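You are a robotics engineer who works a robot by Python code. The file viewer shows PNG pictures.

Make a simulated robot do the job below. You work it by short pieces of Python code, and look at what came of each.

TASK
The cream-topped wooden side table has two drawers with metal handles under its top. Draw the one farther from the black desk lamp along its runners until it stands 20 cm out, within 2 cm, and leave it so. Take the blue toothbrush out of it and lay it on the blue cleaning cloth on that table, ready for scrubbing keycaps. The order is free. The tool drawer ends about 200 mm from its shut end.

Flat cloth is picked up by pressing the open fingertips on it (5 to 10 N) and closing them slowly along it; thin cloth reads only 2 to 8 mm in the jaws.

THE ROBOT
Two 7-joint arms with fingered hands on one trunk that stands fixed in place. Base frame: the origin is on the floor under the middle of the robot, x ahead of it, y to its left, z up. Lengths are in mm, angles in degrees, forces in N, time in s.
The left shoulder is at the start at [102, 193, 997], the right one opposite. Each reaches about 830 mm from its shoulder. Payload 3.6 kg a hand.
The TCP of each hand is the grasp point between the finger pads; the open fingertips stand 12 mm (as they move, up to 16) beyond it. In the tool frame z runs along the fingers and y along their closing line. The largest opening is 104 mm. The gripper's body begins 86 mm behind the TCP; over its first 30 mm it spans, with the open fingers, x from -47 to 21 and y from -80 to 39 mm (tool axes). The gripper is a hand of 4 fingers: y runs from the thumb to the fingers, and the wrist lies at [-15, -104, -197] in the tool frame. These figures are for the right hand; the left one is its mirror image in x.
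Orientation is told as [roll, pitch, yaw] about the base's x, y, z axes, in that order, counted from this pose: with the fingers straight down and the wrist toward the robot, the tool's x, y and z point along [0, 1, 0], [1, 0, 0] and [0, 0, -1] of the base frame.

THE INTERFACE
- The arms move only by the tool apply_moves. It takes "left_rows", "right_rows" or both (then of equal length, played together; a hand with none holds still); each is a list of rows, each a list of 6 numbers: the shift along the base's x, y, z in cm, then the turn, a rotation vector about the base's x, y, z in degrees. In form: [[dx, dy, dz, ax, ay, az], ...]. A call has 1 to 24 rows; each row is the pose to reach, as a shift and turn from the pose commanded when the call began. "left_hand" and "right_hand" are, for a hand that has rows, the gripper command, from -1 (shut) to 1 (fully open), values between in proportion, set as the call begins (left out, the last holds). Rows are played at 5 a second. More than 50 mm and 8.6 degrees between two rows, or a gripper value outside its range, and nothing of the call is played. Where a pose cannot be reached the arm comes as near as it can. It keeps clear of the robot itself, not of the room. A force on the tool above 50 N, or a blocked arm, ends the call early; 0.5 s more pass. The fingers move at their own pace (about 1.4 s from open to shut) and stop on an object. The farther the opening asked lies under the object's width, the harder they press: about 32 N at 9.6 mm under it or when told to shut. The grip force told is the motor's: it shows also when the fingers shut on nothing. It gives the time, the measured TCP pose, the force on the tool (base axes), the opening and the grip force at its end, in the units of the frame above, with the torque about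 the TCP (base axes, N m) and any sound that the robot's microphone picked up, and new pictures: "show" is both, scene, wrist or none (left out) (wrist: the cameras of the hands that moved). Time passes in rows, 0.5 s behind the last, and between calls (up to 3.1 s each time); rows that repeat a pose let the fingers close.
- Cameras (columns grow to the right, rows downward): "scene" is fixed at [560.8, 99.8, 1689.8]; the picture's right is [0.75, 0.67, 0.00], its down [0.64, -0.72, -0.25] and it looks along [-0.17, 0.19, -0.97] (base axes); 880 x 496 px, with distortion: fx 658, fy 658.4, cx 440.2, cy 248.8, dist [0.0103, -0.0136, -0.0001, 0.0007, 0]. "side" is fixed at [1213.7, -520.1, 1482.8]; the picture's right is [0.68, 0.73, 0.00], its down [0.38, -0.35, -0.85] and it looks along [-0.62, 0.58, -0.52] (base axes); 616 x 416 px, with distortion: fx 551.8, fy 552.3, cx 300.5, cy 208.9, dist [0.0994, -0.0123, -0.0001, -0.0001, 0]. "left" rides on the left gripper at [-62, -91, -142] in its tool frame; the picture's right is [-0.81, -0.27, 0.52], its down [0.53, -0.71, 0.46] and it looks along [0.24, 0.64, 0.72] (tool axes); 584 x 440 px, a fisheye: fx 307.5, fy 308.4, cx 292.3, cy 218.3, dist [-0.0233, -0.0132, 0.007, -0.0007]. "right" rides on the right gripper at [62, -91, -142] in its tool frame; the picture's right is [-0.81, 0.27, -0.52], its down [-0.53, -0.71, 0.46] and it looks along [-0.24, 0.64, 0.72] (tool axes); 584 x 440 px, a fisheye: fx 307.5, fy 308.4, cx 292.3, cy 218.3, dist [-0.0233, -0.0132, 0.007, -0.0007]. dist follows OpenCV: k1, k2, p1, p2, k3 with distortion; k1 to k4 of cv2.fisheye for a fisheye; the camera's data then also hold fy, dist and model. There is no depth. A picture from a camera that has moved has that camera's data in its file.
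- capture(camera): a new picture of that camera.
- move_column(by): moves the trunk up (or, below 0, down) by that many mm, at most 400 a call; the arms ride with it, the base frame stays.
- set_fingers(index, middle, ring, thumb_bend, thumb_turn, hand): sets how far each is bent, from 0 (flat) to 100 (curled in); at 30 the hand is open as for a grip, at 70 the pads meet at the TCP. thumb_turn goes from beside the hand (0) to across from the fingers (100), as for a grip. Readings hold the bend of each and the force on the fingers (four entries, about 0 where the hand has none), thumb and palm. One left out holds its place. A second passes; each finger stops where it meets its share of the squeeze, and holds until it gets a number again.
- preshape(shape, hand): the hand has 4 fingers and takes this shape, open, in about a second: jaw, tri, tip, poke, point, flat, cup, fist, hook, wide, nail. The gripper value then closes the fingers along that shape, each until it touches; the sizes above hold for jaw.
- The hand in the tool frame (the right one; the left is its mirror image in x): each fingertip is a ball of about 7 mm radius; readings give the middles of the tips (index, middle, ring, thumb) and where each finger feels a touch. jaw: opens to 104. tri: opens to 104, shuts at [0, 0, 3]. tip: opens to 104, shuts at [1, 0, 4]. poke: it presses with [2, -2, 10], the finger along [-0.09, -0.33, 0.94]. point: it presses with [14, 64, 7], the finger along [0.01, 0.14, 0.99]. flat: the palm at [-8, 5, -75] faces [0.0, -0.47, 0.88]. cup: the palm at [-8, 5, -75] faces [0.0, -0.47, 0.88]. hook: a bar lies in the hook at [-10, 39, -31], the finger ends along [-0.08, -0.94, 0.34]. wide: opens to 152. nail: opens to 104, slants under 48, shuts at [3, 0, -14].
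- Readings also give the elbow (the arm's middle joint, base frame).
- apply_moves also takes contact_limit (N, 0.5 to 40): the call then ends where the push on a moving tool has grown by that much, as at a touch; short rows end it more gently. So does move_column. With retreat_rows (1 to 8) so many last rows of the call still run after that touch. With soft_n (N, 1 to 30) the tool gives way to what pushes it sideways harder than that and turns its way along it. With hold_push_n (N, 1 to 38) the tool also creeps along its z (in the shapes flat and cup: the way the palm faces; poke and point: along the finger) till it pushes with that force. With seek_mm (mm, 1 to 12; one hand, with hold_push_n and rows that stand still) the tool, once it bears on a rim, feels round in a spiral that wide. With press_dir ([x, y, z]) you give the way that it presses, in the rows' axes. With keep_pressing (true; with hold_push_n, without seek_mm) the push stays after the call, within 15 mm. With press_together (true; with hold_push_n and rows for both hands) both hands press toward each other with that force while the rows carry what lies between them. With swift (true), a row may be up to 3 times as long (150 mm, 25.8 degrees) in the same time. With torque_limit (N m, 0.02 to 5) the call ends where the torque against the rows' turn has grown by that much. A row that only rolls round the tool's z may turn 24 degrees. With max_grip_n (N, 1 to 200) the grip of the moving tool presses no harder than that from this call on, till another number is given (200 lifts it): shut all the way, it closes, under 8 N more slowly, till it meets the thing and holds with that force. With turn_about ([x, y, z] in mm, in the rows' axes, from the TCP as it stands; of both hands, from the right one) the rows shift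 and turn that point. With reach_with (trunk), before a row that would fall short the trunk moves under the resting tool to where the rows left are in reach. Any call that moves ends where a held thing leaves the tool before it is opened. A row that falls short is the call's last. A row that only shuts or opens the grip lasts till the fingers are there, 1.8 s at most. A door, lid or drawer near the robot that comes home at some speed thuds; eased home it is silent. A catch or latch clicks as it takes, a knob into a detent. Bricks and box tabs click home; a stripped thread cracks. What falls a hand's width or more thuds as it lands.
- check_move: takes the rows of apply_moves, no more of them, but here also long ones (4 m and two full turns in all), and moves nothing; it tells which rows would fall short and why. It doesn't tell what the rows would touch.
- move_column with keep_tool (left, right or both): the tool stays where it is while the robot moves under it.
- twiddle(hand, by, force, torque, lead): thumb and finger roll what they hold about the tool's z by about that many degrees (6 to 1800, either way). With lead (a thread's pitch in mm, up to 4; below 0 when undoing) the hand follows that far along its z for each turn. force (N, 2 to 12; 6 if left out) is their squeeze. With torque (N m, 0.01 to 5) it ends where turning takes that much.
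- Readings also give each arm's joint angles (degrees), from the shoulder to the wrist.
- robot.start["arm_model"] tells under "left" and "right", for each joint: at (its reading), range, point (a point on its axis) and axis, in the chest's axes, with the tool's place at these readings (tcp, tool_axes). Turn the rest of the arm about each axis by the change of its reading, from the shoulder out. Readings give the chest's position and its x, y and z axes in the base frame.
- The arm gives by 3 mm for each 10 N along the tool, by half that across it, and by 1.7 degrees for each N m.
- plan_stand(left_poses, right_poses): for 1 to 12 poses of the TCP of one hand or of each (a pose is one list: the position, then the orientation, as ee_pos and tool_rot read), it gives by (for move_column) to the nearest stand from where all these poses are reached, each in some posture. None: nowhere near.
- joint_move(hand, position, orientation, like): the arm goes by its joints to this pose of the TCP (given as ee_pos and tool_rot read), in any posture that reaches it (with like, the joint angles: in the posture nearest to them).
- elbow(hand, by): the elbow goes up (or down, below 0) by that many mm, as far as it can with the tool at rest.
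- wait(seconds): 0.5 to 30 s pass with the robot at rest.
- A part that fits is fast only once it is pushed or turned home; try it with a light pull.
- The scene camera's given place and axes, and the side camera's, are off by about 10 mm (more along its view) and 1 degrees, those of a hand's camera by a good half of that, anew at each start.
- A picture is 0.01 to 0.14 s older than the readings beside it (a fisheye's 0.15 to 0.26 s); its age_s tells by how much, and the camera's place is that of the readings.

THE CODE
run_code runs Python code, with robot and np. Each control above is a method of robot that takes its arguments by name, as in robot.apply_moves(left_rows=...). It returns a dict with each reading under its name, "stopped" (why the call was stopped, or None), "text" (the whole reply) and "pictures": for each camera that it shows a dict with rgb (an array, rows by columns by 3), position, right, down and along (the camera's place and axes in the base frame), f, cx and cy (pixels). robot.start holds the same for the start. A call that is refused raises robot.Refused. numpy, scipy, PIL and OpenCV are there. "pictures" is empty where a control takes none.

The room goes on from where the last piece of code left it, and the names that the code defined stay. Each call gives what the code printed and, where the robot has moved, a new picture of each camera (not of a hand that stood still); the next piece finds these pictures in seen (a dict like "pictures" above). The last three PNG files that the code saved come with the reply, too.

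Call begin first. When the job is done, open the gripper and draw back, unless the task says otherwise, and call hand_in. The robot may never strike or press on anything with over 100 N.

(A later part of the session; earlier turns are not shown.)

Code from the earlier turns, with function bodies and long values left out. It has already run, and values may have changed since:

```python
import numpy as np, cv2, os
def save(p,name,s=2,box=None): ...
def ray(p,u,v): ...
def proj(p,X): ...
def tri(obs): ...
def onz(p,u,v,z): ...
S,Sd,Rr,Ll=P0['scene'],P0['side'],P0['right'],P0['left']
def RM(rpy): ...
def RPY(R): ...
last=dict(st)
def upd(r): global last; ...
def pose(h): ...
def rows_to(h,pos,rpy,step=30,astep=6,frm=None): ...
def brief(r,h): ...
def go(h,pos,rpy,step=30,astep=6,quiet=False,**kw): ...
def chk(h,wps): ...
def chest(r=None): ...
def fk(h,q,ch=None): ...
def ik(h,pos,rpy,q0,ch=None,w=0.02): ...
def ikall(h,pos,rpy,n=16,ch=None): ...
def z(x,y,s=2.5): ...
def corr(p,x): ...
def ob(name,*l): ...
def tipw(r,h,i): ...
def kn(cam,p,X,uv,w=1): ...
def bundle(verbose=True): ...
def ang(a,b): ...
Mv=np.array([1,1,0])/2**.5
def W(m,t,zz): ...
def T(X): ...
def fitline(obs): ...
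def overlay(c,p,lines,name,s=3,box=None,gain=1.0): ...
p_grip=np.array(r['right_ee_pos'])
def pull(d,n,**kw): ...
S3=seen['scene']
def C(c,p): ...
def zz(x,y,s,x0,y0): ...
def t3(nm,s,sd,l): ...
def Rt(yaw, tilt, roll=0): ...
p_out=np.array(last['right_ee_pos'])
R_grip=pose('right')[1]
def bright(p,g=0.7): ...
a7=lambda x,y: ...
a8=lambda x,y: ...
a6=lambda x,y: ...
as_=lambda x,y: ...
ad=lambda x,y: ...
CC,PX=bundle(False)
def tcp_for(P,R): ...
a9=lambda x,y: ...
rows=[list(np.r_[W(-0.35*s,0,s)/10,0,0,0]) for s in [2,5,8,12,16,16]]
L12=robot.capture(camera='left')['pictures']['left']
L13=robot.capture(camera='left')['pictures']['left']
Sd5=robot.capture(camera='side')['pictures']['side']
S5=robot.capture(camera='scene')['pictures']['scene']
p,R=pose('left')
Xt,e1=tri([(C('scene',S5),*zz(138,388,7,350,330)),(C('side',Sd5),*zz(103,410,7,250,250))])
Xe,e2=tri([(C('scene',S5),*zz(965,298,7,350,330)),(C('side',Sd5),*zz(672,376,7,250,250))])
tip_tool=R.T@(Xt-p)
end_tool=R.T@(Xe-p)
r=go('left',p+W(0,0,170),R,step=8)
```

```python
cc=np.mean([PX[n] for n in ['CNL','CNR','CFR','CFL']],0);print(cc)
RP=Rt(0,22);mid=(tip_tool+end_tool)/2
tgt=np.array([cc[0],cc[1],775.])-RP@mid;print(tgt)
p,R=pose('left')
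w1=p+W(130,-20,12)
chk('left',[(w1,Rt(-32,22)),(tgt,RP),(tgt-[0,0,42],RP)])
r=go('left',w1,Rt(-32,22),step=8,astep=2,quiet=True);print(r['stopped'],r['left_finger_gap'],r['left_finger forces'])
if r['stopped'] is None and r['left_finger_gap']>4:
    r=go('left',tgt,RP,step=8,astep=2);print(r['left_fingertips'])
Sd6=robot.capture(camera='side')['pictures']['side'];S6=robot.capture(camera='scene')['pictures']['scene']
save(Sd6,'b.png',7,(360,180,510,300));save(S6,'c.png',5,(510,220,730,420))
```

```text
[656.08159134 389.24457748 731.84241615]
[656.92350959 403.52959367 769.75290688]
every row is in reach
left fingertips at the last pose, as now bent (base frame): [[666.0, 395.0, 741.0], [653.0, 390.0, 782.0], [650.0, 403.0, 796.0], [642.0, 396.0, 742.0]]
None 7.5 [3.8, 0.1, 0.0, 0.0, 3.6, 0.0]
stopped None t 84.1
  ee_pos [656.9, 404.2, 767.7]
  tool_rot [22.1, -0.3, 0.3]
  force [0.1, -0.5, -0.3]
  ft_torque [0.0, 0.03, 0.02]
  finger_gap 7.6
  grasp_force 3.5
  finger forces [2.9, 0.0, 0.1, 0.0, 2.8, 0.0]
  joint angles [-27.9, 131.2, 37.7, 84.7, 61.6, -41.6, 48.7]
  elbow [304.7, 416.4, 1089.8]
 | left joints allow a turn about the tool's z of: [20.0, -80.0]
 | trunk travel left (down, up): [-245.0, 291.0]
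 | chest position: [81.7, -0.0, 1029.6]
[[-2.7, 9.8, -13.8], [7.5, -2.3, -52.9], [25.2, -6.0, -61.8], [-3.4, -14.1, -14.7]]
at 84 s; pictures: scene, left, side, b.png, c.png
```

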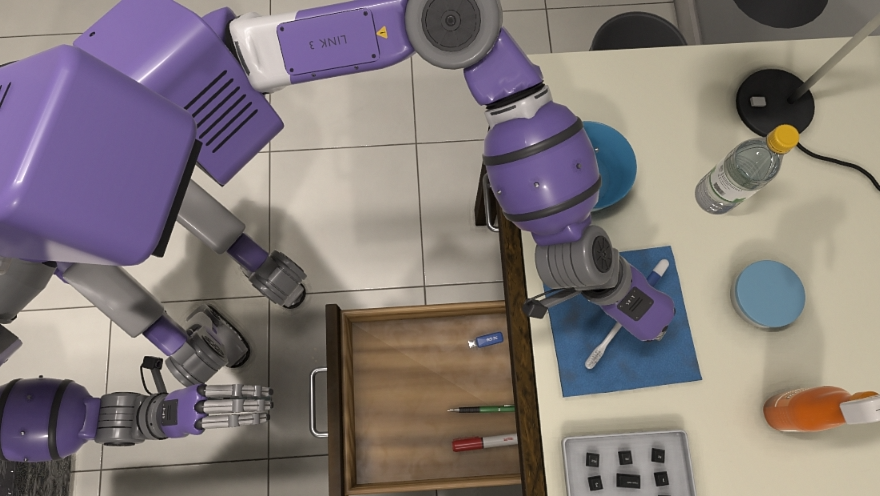

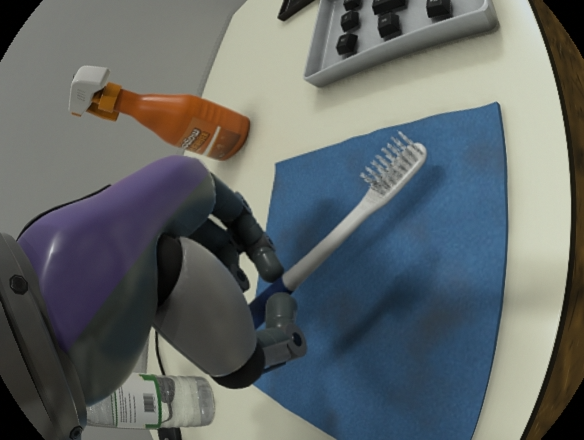

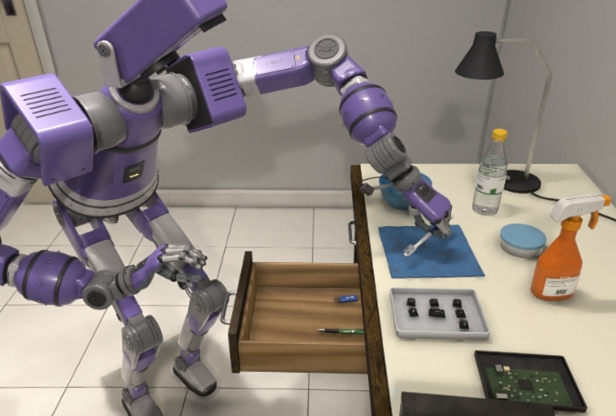

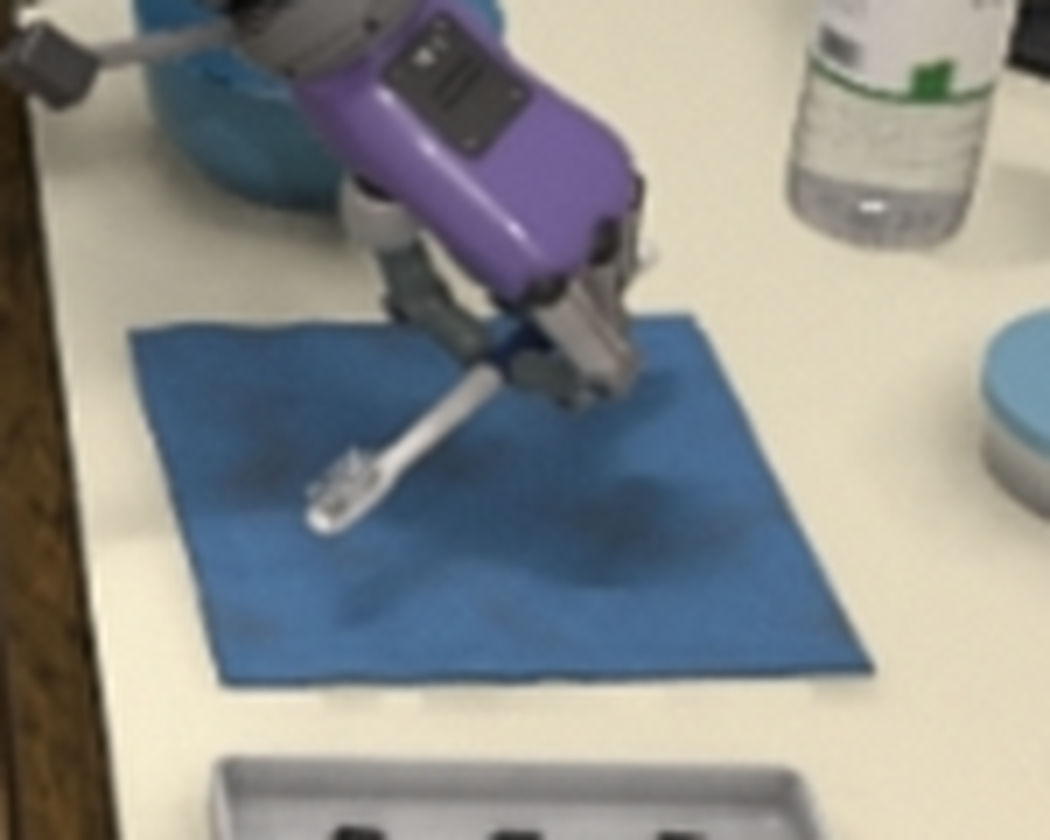

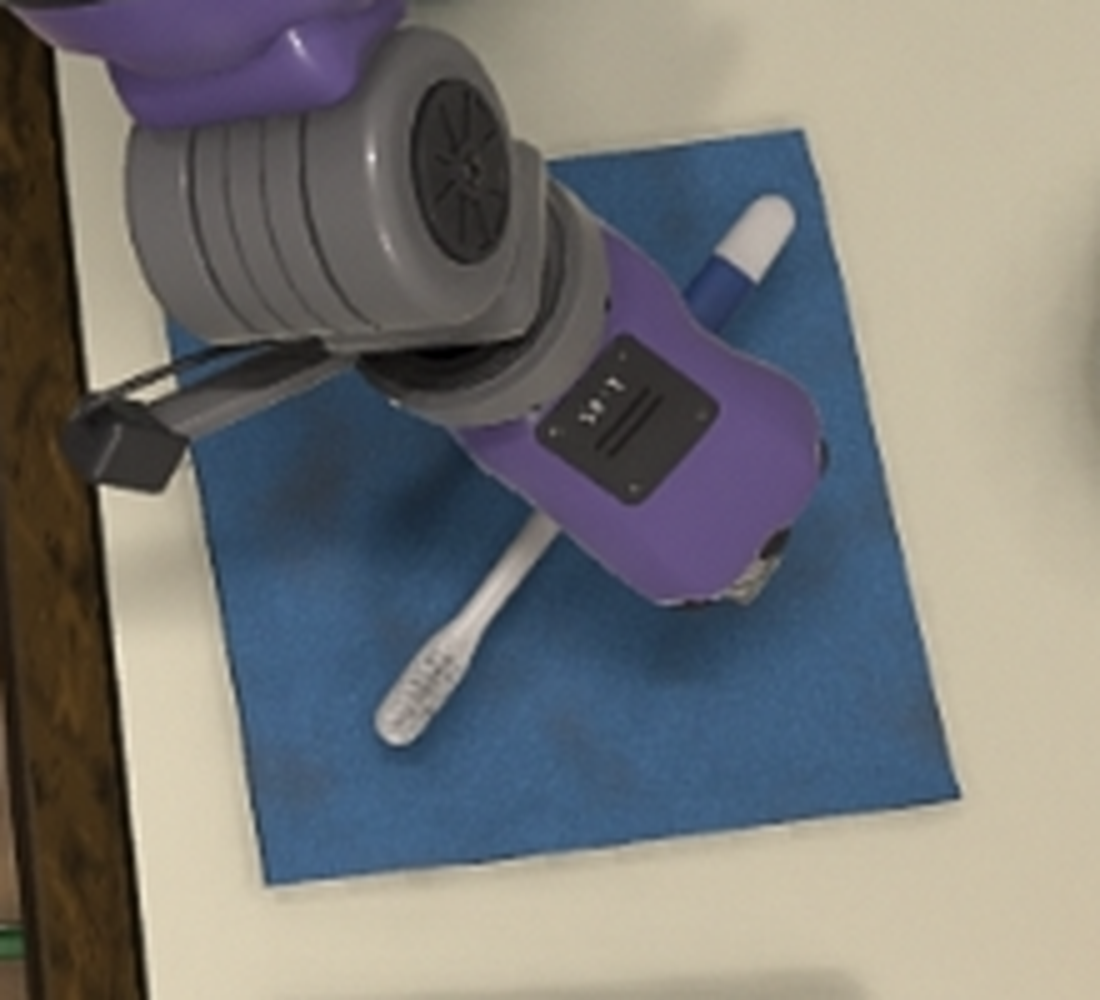

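```python
rows=[[0,0,-s/10,0,0,0] for s in [5,10,15,20,24,28,30,32,33.5,35,36.5,38,39.5,41,42.5,44,45.5,47]]
r=upd(robot.apply_moves(left_rows=rows,contact_limit=2));brief(r,'left');print([tipw(r,'left',i).round(1) for i in (0,3)]);print([l for l in r['text'].split('\n') if 'touch' in l])
Sd7=robot.capture(camera='side')['pictures']['side']
save(Sd7,'b.png',7,(360,180,510,300))
```

```text
stopped stopped in row 17 (left hand): the force on the tool changed by as much as was asked; the commanded pose now lies on the row's line, as far along as the tool got t 88.0
  ee_pos [657.2, 403.4, 727.4]
  tool_rot [22.2, -0.3, 0.3]
  force [-0.4, -0.2, 0.2]
  ft_torque [-0.01, 0.0, -0.02]
  finger_gap 7.6
  grasp_force 4.4
  finger forces [3.7, 0.1, 0.0, 0.0, 3.5, 0.0]
  joint angles [-33.8, 132.6, 37.8, 82.5, 56.4, -38.7, 54.3]
  elbow [318.0, 411.4, 1069.1]
 | left joints allow a turn about the tool's z of: [10.0, -70.0]
 | trunk travel left (down, up): [-244.0, 292.0]
 | chest position: [81.5, -0.0, 1029.7]
 | stopped in row 17 (left hand): the force on the tool changed by as much as was asked; the commanded pose now lies on the row's line, as far along as the tool got
[array([667.4, 394.3, 738.2]), array([644.7, 395.4, 740. ])]
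['left_touch: [[-2.4, 4.8, -9.9], -, -, [-1.1, -7.9, -9.7]]']
at 88 s; pictures: scene, left, side, b.png
```

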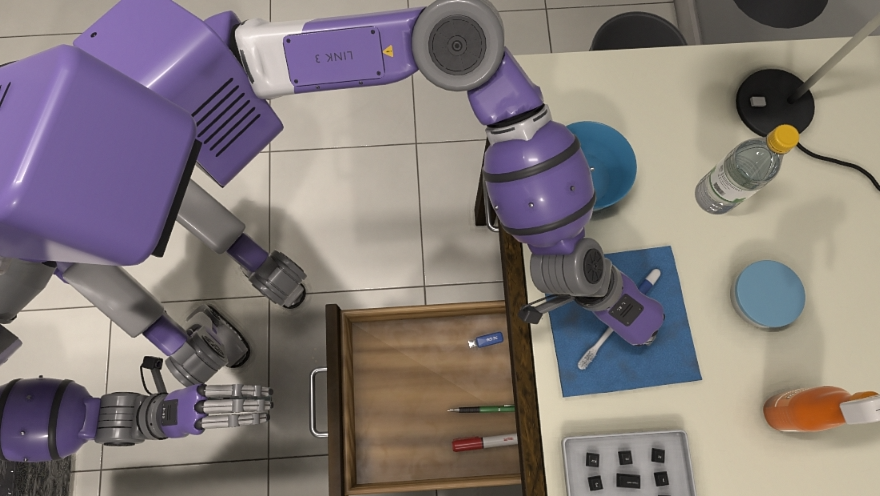

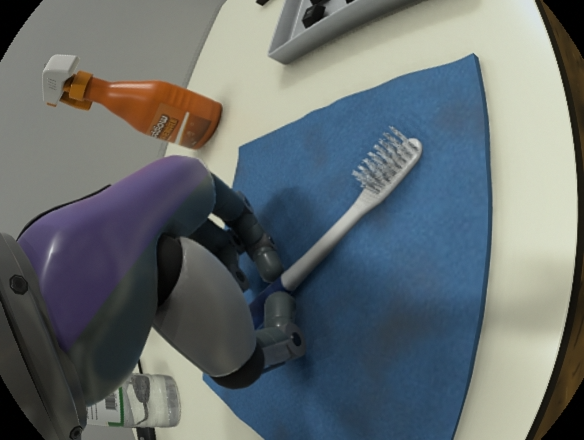

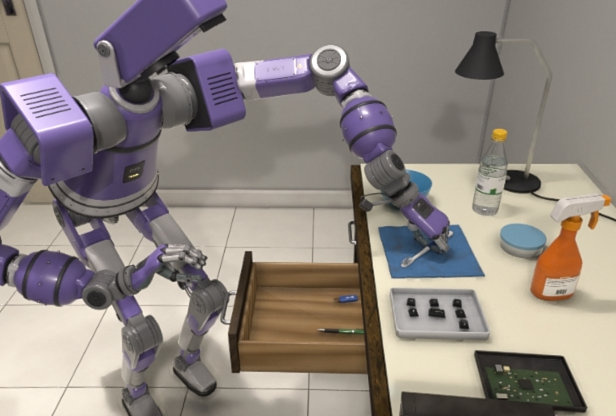

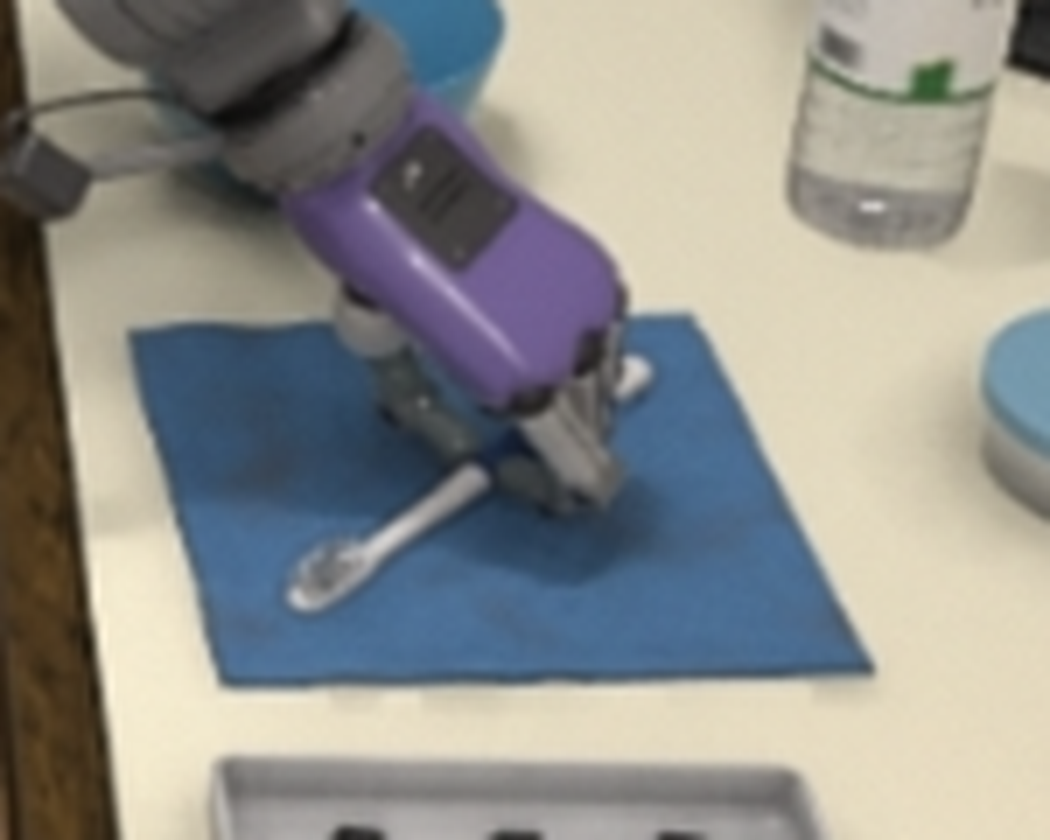

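```python
r=upd(robot.apply_moves(left_rows=[[0,0,0.1,0,0,0]]*2))
r=upd(robot.apply_moves(left_rows=[[0]*6]*5,left_hand=-0.5));print(r['stopped'],r['left_finger_gap'],r['left_finger forces'],r['left_force'],r['left_ee_pos'])
if r['left_finger_gap']>18:
    rows=[[0,0,s/10,0,0,0] for s in [3,7,12,20,30,45,60,80,100]]
    r=upd(robot.apply_moves(left_rows=rows));brief(r,'left')
```

```text
None 25.6 [0.0, 0.1, 0.1, 0.0, 0.1, 0.0] [0.9, -0.1, 0.0] [656.4, 402.7, 729.0]
stopped None t 92.6
  ee_pos [656.0, 403.7, 828.6]
  tool_rot [22.1, -0.4, 0.3]
  force [-0.2, 0.3, 0.9]
  ft_torque [-0.03, -0.05, 0.0]
  finger_gap 26.1
  grasp_force 0.2
  finger forces [0.1, 0.0, 0.0, 0.1, 0.1, 0.0]
  joint angles [-19.7, 130.3, 37.7, 86.3, 69.5, -45.9, 40.6]
  elbow [291.0, 417.7, 1117.3]
 | left joints allow a turn about the tool's z of: [70.0, -80.0]
 | trunk travel left (down, up): [-244.0, 292.0]
 | chest position: [81.5, -0.0, 1029.7]
at 93 s; pictures: scene, left, side
```

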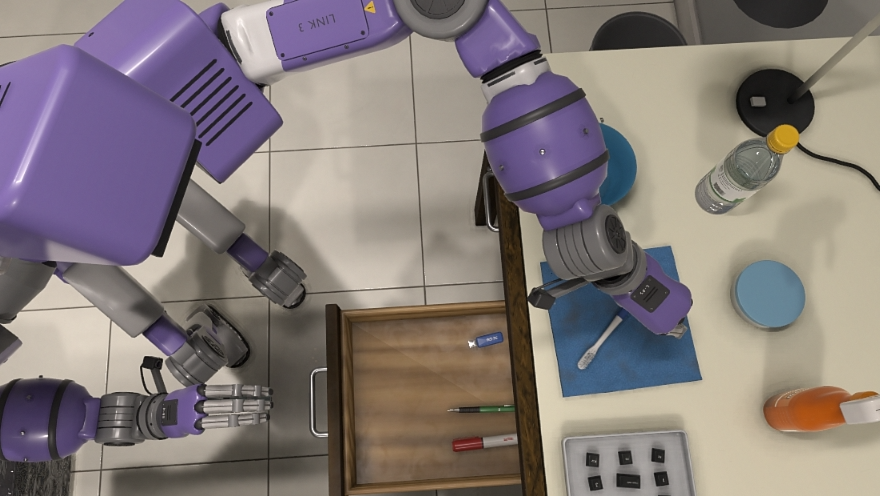

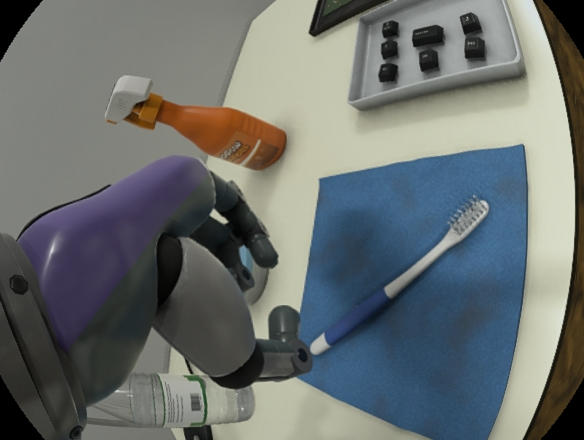

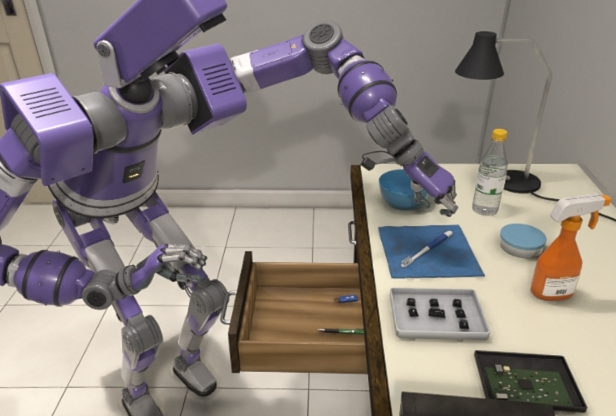

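```python
wps=[(np.array([540,370,940.]),Rt(0,10)),(np.array([430,370,1010.]),Rt(0,0))]
c=chk('left',wps)
if 'every row' in c['text']:
    r=go('left',*wps[0],step=20,quiet=True);print(r['stopped'])
    r=go('left',*wps[1],step=20)
    r=upd(robot.preshape(shape='jaw',hand='left'));print(r['left_finger_gap'])
```

```text
every row is in reach
left fingertips at the last pose, as now bent (base frame): [[452.0, 368.0, 1023.0], [427.0, 379.0, 1057.0], [424.0, 395.0, 1066.0], [410.0, 368.0, 1025.0]]
None
stopped None t 96.7
  ee_pos [430.9, 370.8, 1008.1]
  tool_rot [-0.1, -0.1, -0.1]
  force [0.3, 0.0, -1.1]
  ft_torque [-0.04, 0.03, -0.02]
  finger_gap 26.1
  grasp_force 0.1
  finger forces [0.1, 0.1, 0.1, 0.0, 0.0, 0.0]
  joint angles [30.6, 90.9, 45.6, 119.4, 91.7, -91.4, 30.1]
  elbow [121.0, 501.9, 1040.6]
 | left joints allow a turn about the tool's z of: [160.0, -160.0]
 | trunk travel left (down, up): [-244.0, 292.0]
 | chest position: [81.6, -0.0, 1029.7]
92.4
at 98 s; pictures: scene, left, side
```

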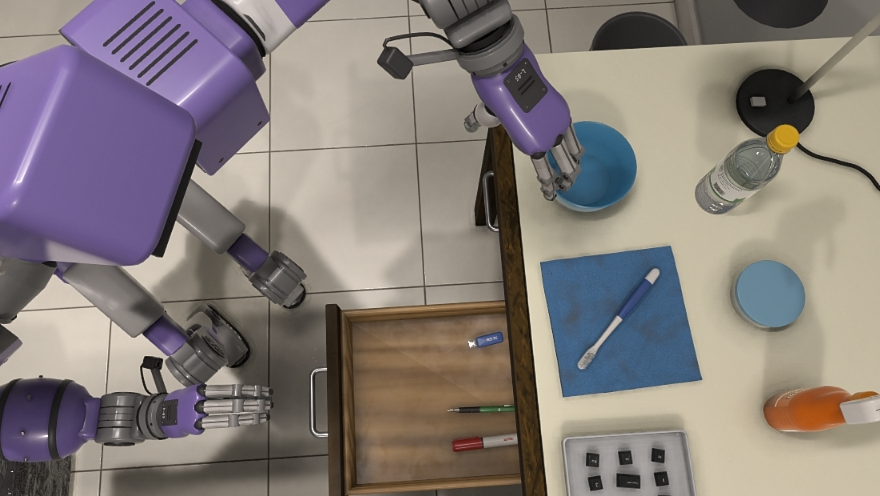

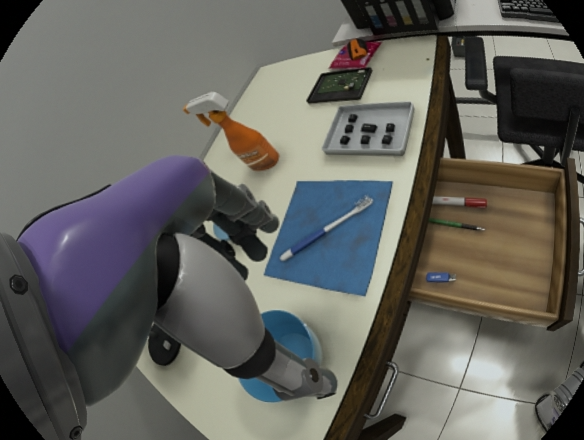

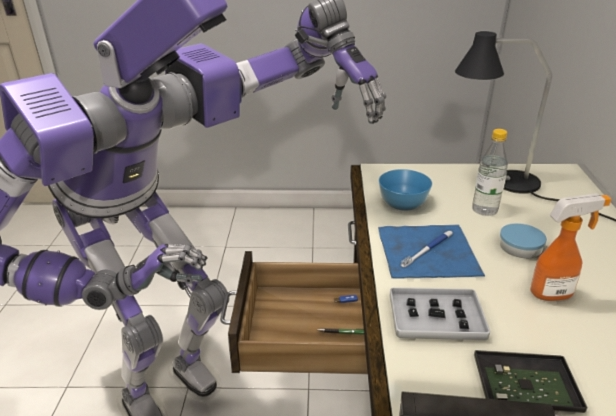

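```python
r=upd(robot.move_column(by=-109,contact_limit=10));print(r['stopped'],T(r['right_ee_pos']),r['right_tool_rot'],r['left_ee_pos'],r['right_finger_gap'])
if r['stopped'] is None:
    r=go('right',p_out-Mv*40,R_grip,step=8,quiet=True,contact_limit=4);print(r['stopped'],T(r['right_ee_pos']))
    r=go('right',p_out,R_grip,step=5,contact_limit=3);print(T(r['right_ee_pos']),T(p_out))
```

```text
None [226.  268.8 622. ] [-1.4, -74.9, 46.1] [430.5, 370.2, 901.7] 35.4
None [246.9 270.  620.7]
stopped None t 108.4
  ee_pos [394.8, 11.9, 619.9]
  tool_rot [-1.4, -74.9, 46.1]
  force [0.1, -0.4, 0.6]
  ft_torque [-0.02, 0.0, 0.02]
  finger_gap 35.4
  grasp_force 0.1
  finger forces [0.1, 0.0, 0.0, 0.0, 0.0, 0.0]
  joint angles [18.5, 29.5, -32.5, 119.3, 1.5, 29.7, 7.6]
  elbow [32.6, -332.4, 638.4]
 | right joints allow a turn about the tool's z of: [50.0, -90.0]
 | trunk travel left (down, up): [-135.0, 401.0]
 | chest position: [112.9, 0.5, 914.8]
[287.6 270.8 619.9] [287.3 269.6 621.5]
at 108 s; pictures: scene, right, left, side
```

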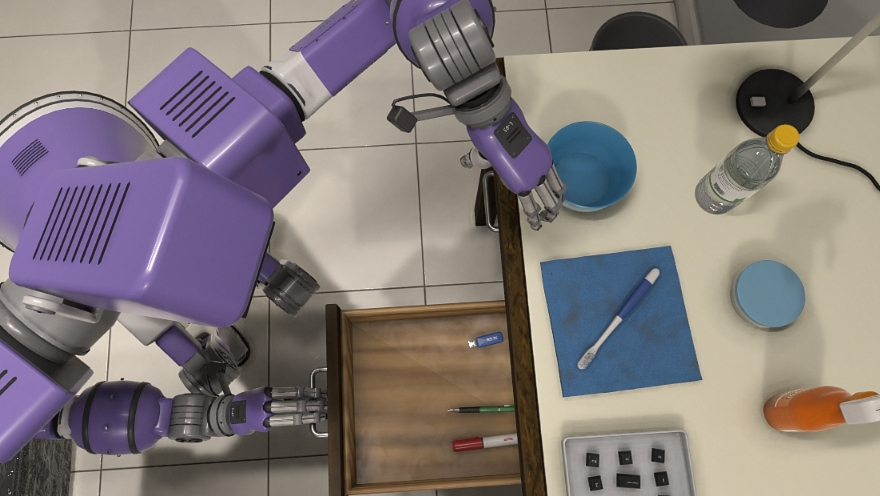

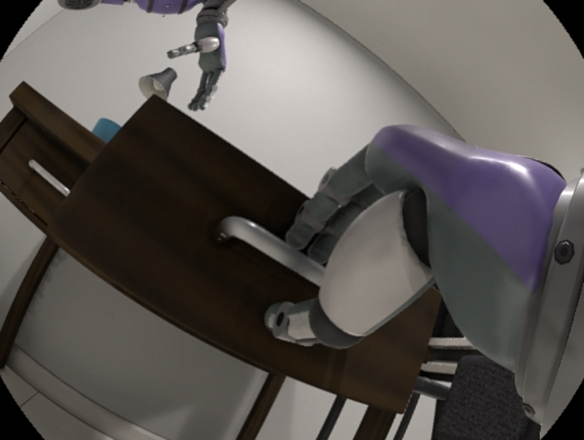

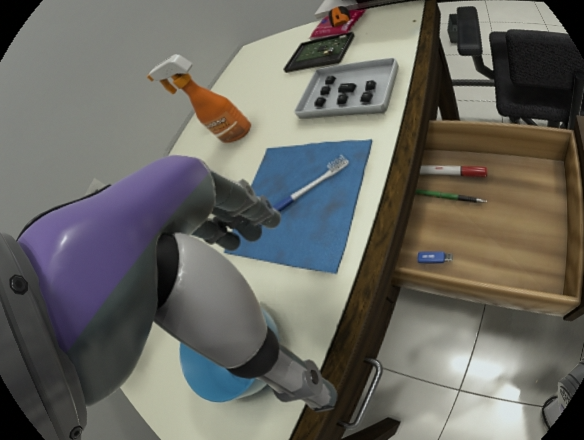

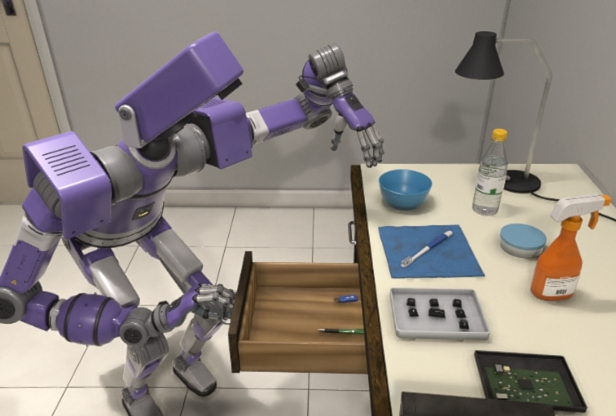

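```python
r=upd(robot.apply_moves(right_rows=[[0,0,0.1,0,0,0]]*6,right_hand=-1,max_grip_n=25));print(r['stopped'],r['right_force'],r['right_finger forces'],T(r['right_ee_pos']))
out=-(np.array(r['right_ee_pos'])-p_grip)@Mv;print(out)
r=pull(-(out-200),24,contact_limit=15)
```

```text
None [0.2, 0.3, -0.6] [0.7, 0.0, 0.1, 0.1, 1.7, 0.0] [288.1 269.5 623.3]
296.63129470775664
stopped None t 115.3
  ee_pos [462.1, 80.9, 619.5]
  tool_rot [-1.5, -75.0, 46.2]
  force [-1.5, -2.0, -0.8]
  ft_torque [0.09, -0.1, -0.02]
  finger_gap 0.0
  grasp_force 25.7
  finger forces [0.0, 0.0, 0.1, 0.1, 6.6, 0.0]
  joint angles [33.5, 18.1, -38.8, 108.9, -0.3, 22.3, 8.3]
  elbow [101.2, -271.8, 596.5]
 | right joints allow a turn about the tool's z of: [40.0, -230.0]
 | trunk travel left (down, up): [-135.0, 401.0]
 | chest position: [113.1, 0.5, 914.8]
moved (m,t,z) [-200.7   -0.5   -1.5] force [-2.5  0.4 -0.8]
['right_touch: [-, -, -, [1.3, -6.3, -18.7]]']
at 115 s; pictures: scene, right, side
```

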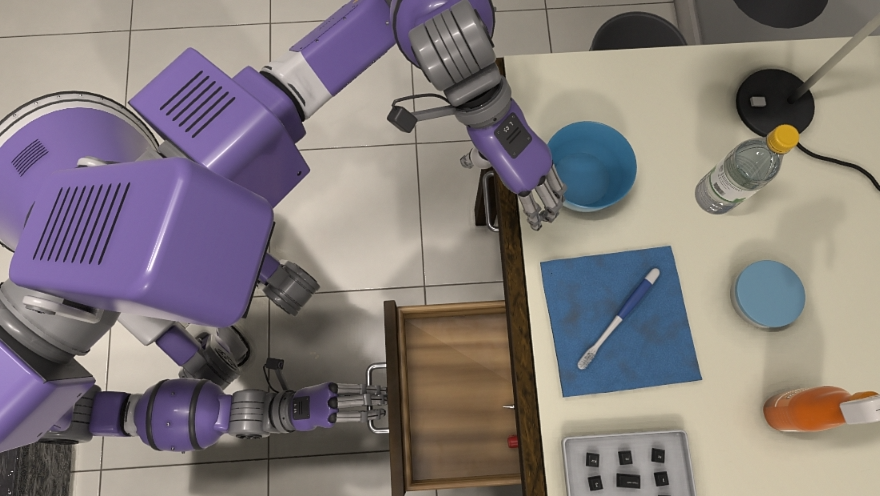

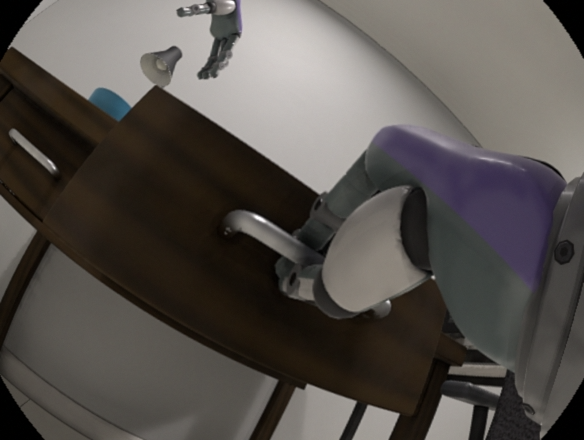

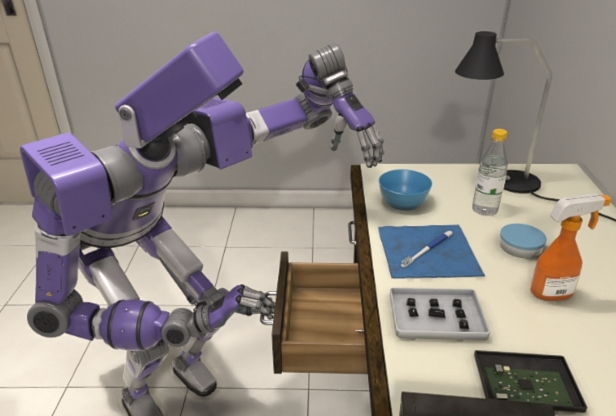

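```python
def bar_m(p,guess,ts=(238,243,248,305,310)):
    q=C('scene',p);g=p['rgb'].astype(np.float32).mean(2);res=[]
    from scipy.ndimage import map_coordinates
    # outer top edge of the drawer front: floor (bright) to wood (dark)
    for t in (150,165,180,380,395,410):
        ms=np.arange(guess-20,guess+16,0.25);uv=proj(q,[W(m,t,680) for m in ms])
        v=map_coordinates(g,[uv[:,1],uv[:,0]],order=1);res.append(ms[np.argmin(np.gradient(v))])
    return np.array(res)
now=robot.capture(camera='scene')['pictures']['scene']
a=bar_m(S3,404);b=bar_m(now,398);print(a,b,'out now ~',201+np.median(a-b))
d=float(np.median(a-b))+1
r=pull(-d,4,contact_limit=15)
now=robot.capture(camera='scene')['pictures']['scene'];b=bar_m(now,404);print(b,'out now ~',201+np.median(a-b))
```

```text
[401.75 402.   402.   403.25 402.5  403.25] [394.75 393.5  394.5  396.   396.   396.25] out now ~ 208.125
stopped None t 116.4
  ee_pos [467.0, 85.2, 618.7]
  tool_rot [-1.4, -75.0, 46.0]
  force [-2.2, -1.5, -1.1]
  ft_torque [0.06, -0.08, 0.02]
  finger_gap 0.0
  grasp_force 25.2
  finger forces [0.1, 0.1, 0.1, 0.0, 6.9, 0.0]
  joint angles [34.7, 17.1, -39.2, 107.7, -0.4, 21.9, 8.3]
  elbow [107.0, -269.5, 598.9]
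 | right joints allow a turn about the tool's z of: [40.0, -230.0]
 | trunk travel left (down, up): [-135.0, 401.0]
 | chest position: [113.1, 0.5, 914.8]
moved (m,t,z) [-1.942e+02 -1.000e-01 -2.300e+00] force [-2.6 -0.5 -1.1]
['right_touch: [-, -, -, [0.9, -5.6, -19.2]]']
[403.25 403.5  403.75 403.25 404.   404.75] out now ~ 199.5
at 116 s; pictures: scene, right, side
```

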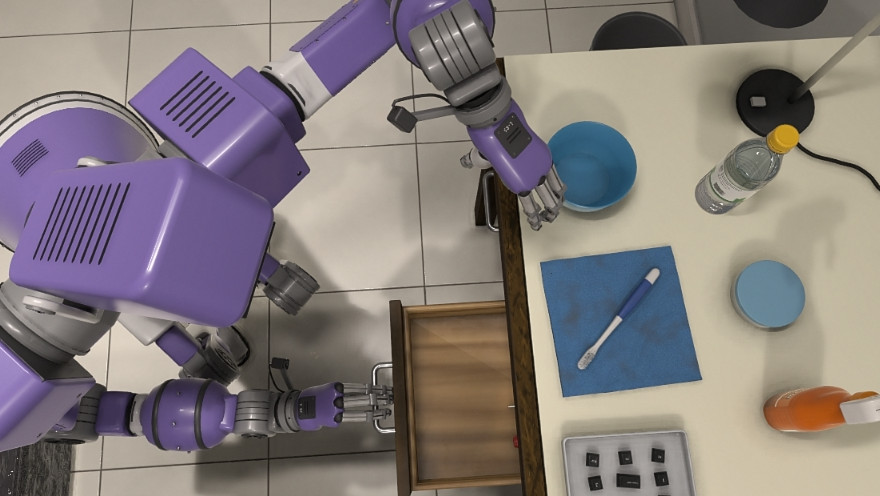

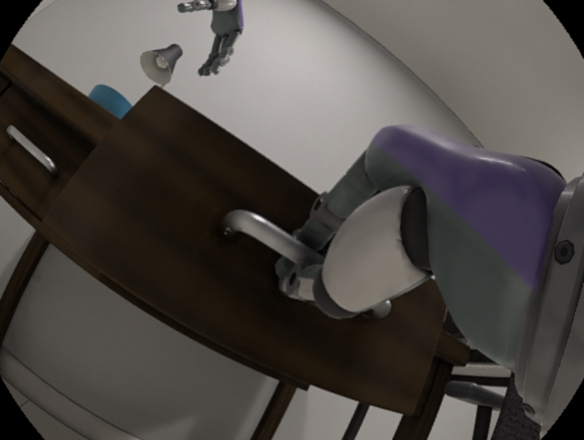

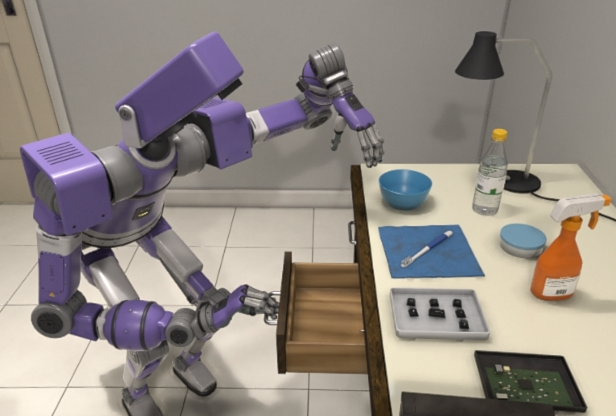

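```python
r=upd(robot.apply_moves(right_rows=[list(np.r_[W(-3,0,1)/10,0,0,0])]*6,right_hand=-0.3));print(r['stopped'],r['right_finger_gap'],r['right_force'],r['right_finger forces'])
p,R=pose('right')
r=go('right',p-Mv*45,R,step=6,contact_limit=3,quiet=True);print(r['stopped'],r['right_finger forces'])
if r['stopped'] is None:
    r=go('right',p-Mv*140,R,step=15,quiet=True)
    r=upd(robot.apply_moves(right_rows=[[0]*6]*6,right_hand=1))
    r=upd(robot.move_column(by=100));print(r['stopped'],T(r['right_ee_pos']),r['left_ee_pos'],r['right_finger_gap'],r['left_finger_gap'])
    r=upd(robot.wait(seconds=2))
now=robot.capture(camera='scene')['pictures']['scene'];b=bar_m(now,404);print(b,'out now ~',201+np.median(a-b))
both=np.concatenate([S['rgb'][:,370:],now['rgb'][:,370:]],1);save(both,'a.png',1.7)
```

```text
None 37.5 [-2.7, -2.4, -1.2] [3.0, 0.1, 0.0, 0.0, 0.0, 0.0]
None [0.1, 0.1, 0.0, 0.0, 0.0, 0.0]
None [248.4 268.3 722. ] [430.7, 369.6, 1000.4] 97.7 101.0
[406.25 406.5  406.75 408.25 409.   407.75] out now ~ 196.375
at 132 s; pictures: scene, right, left, side, a.png
```

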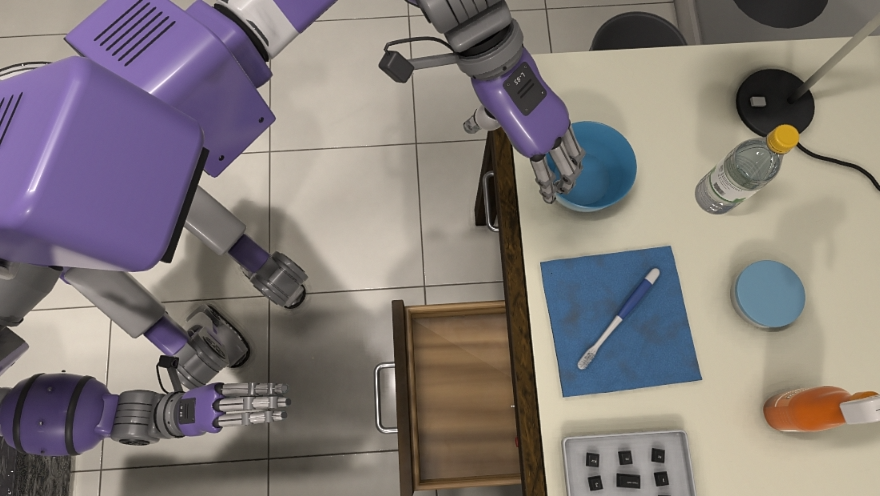

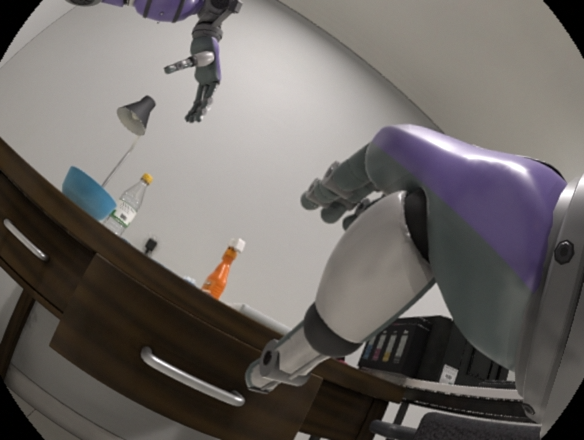

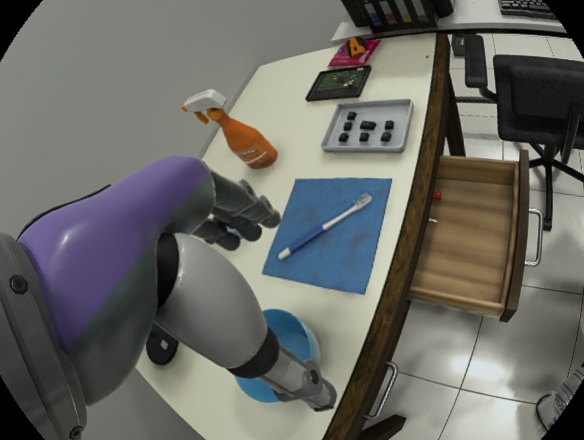

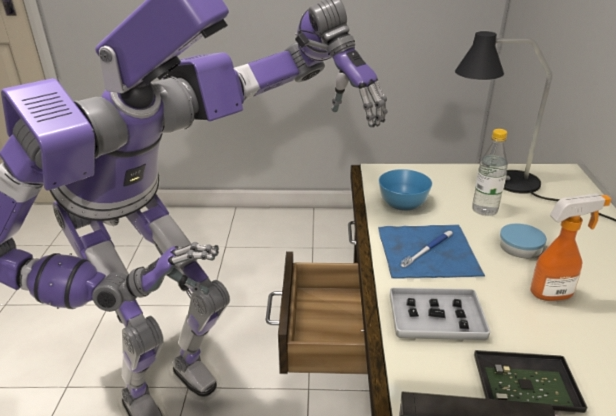

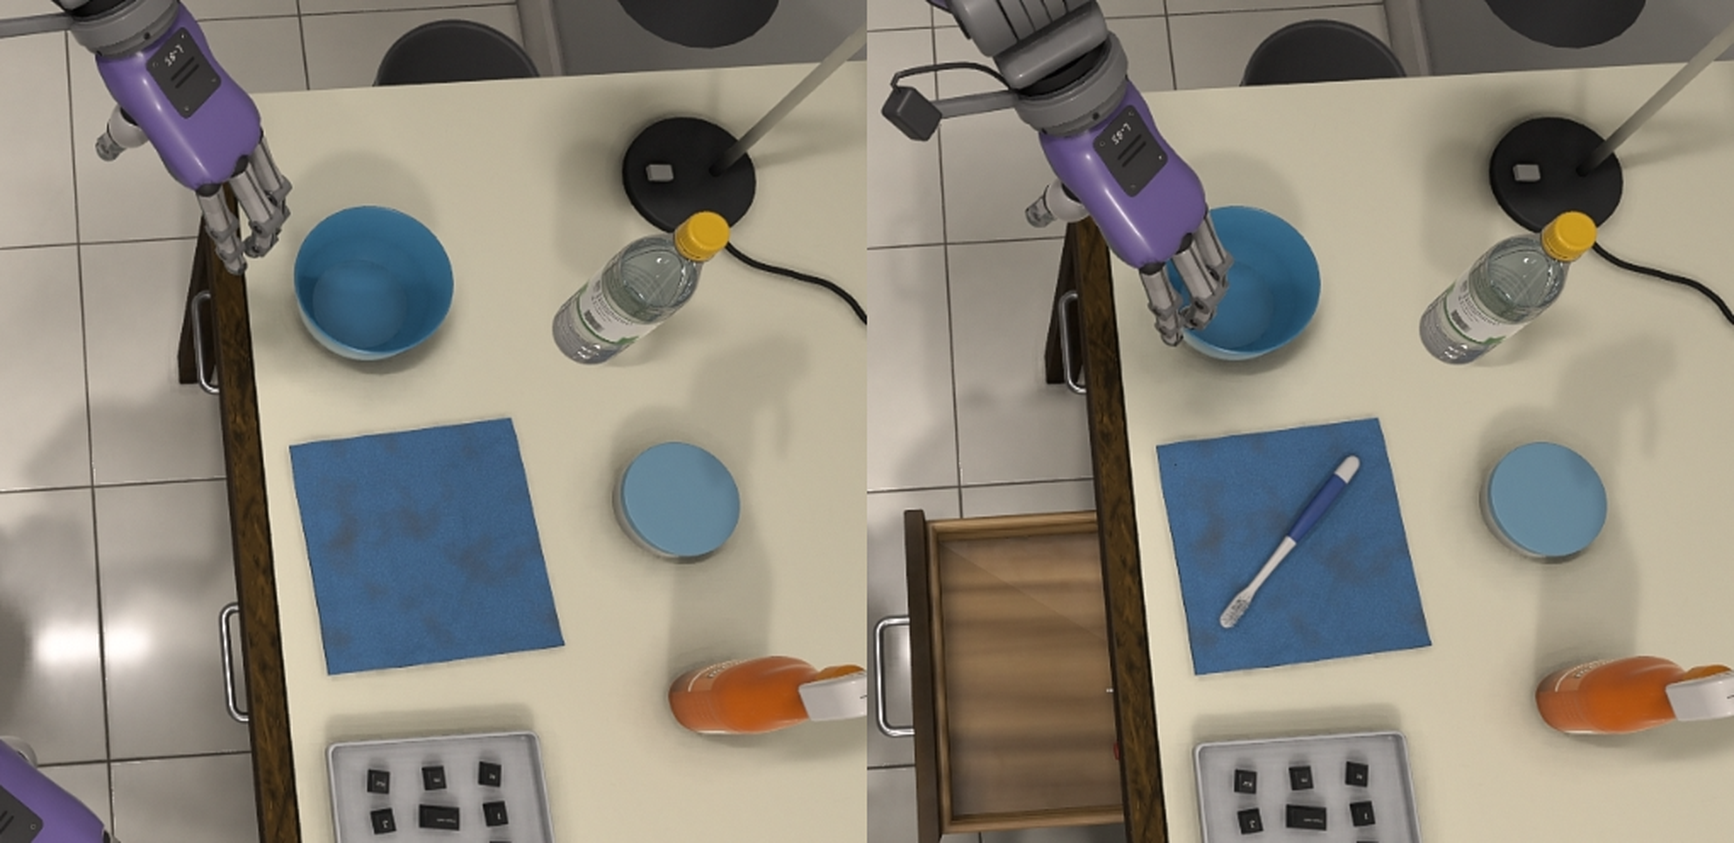

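```python
h0=T(onz(C('scene',S),504.8,392,623));h1=T(onz(C('scene',now),377.8,397,623));print(h0,h1,'travel',h0[0]-h1[0])
```

```text
[576.5 277.7 623. ] [376.5 273.7 623. ] travel 200.0
at 132 s; pictures: none, as the robot has not moved
```

Request:
hand_in()

```text
Handed in.
```

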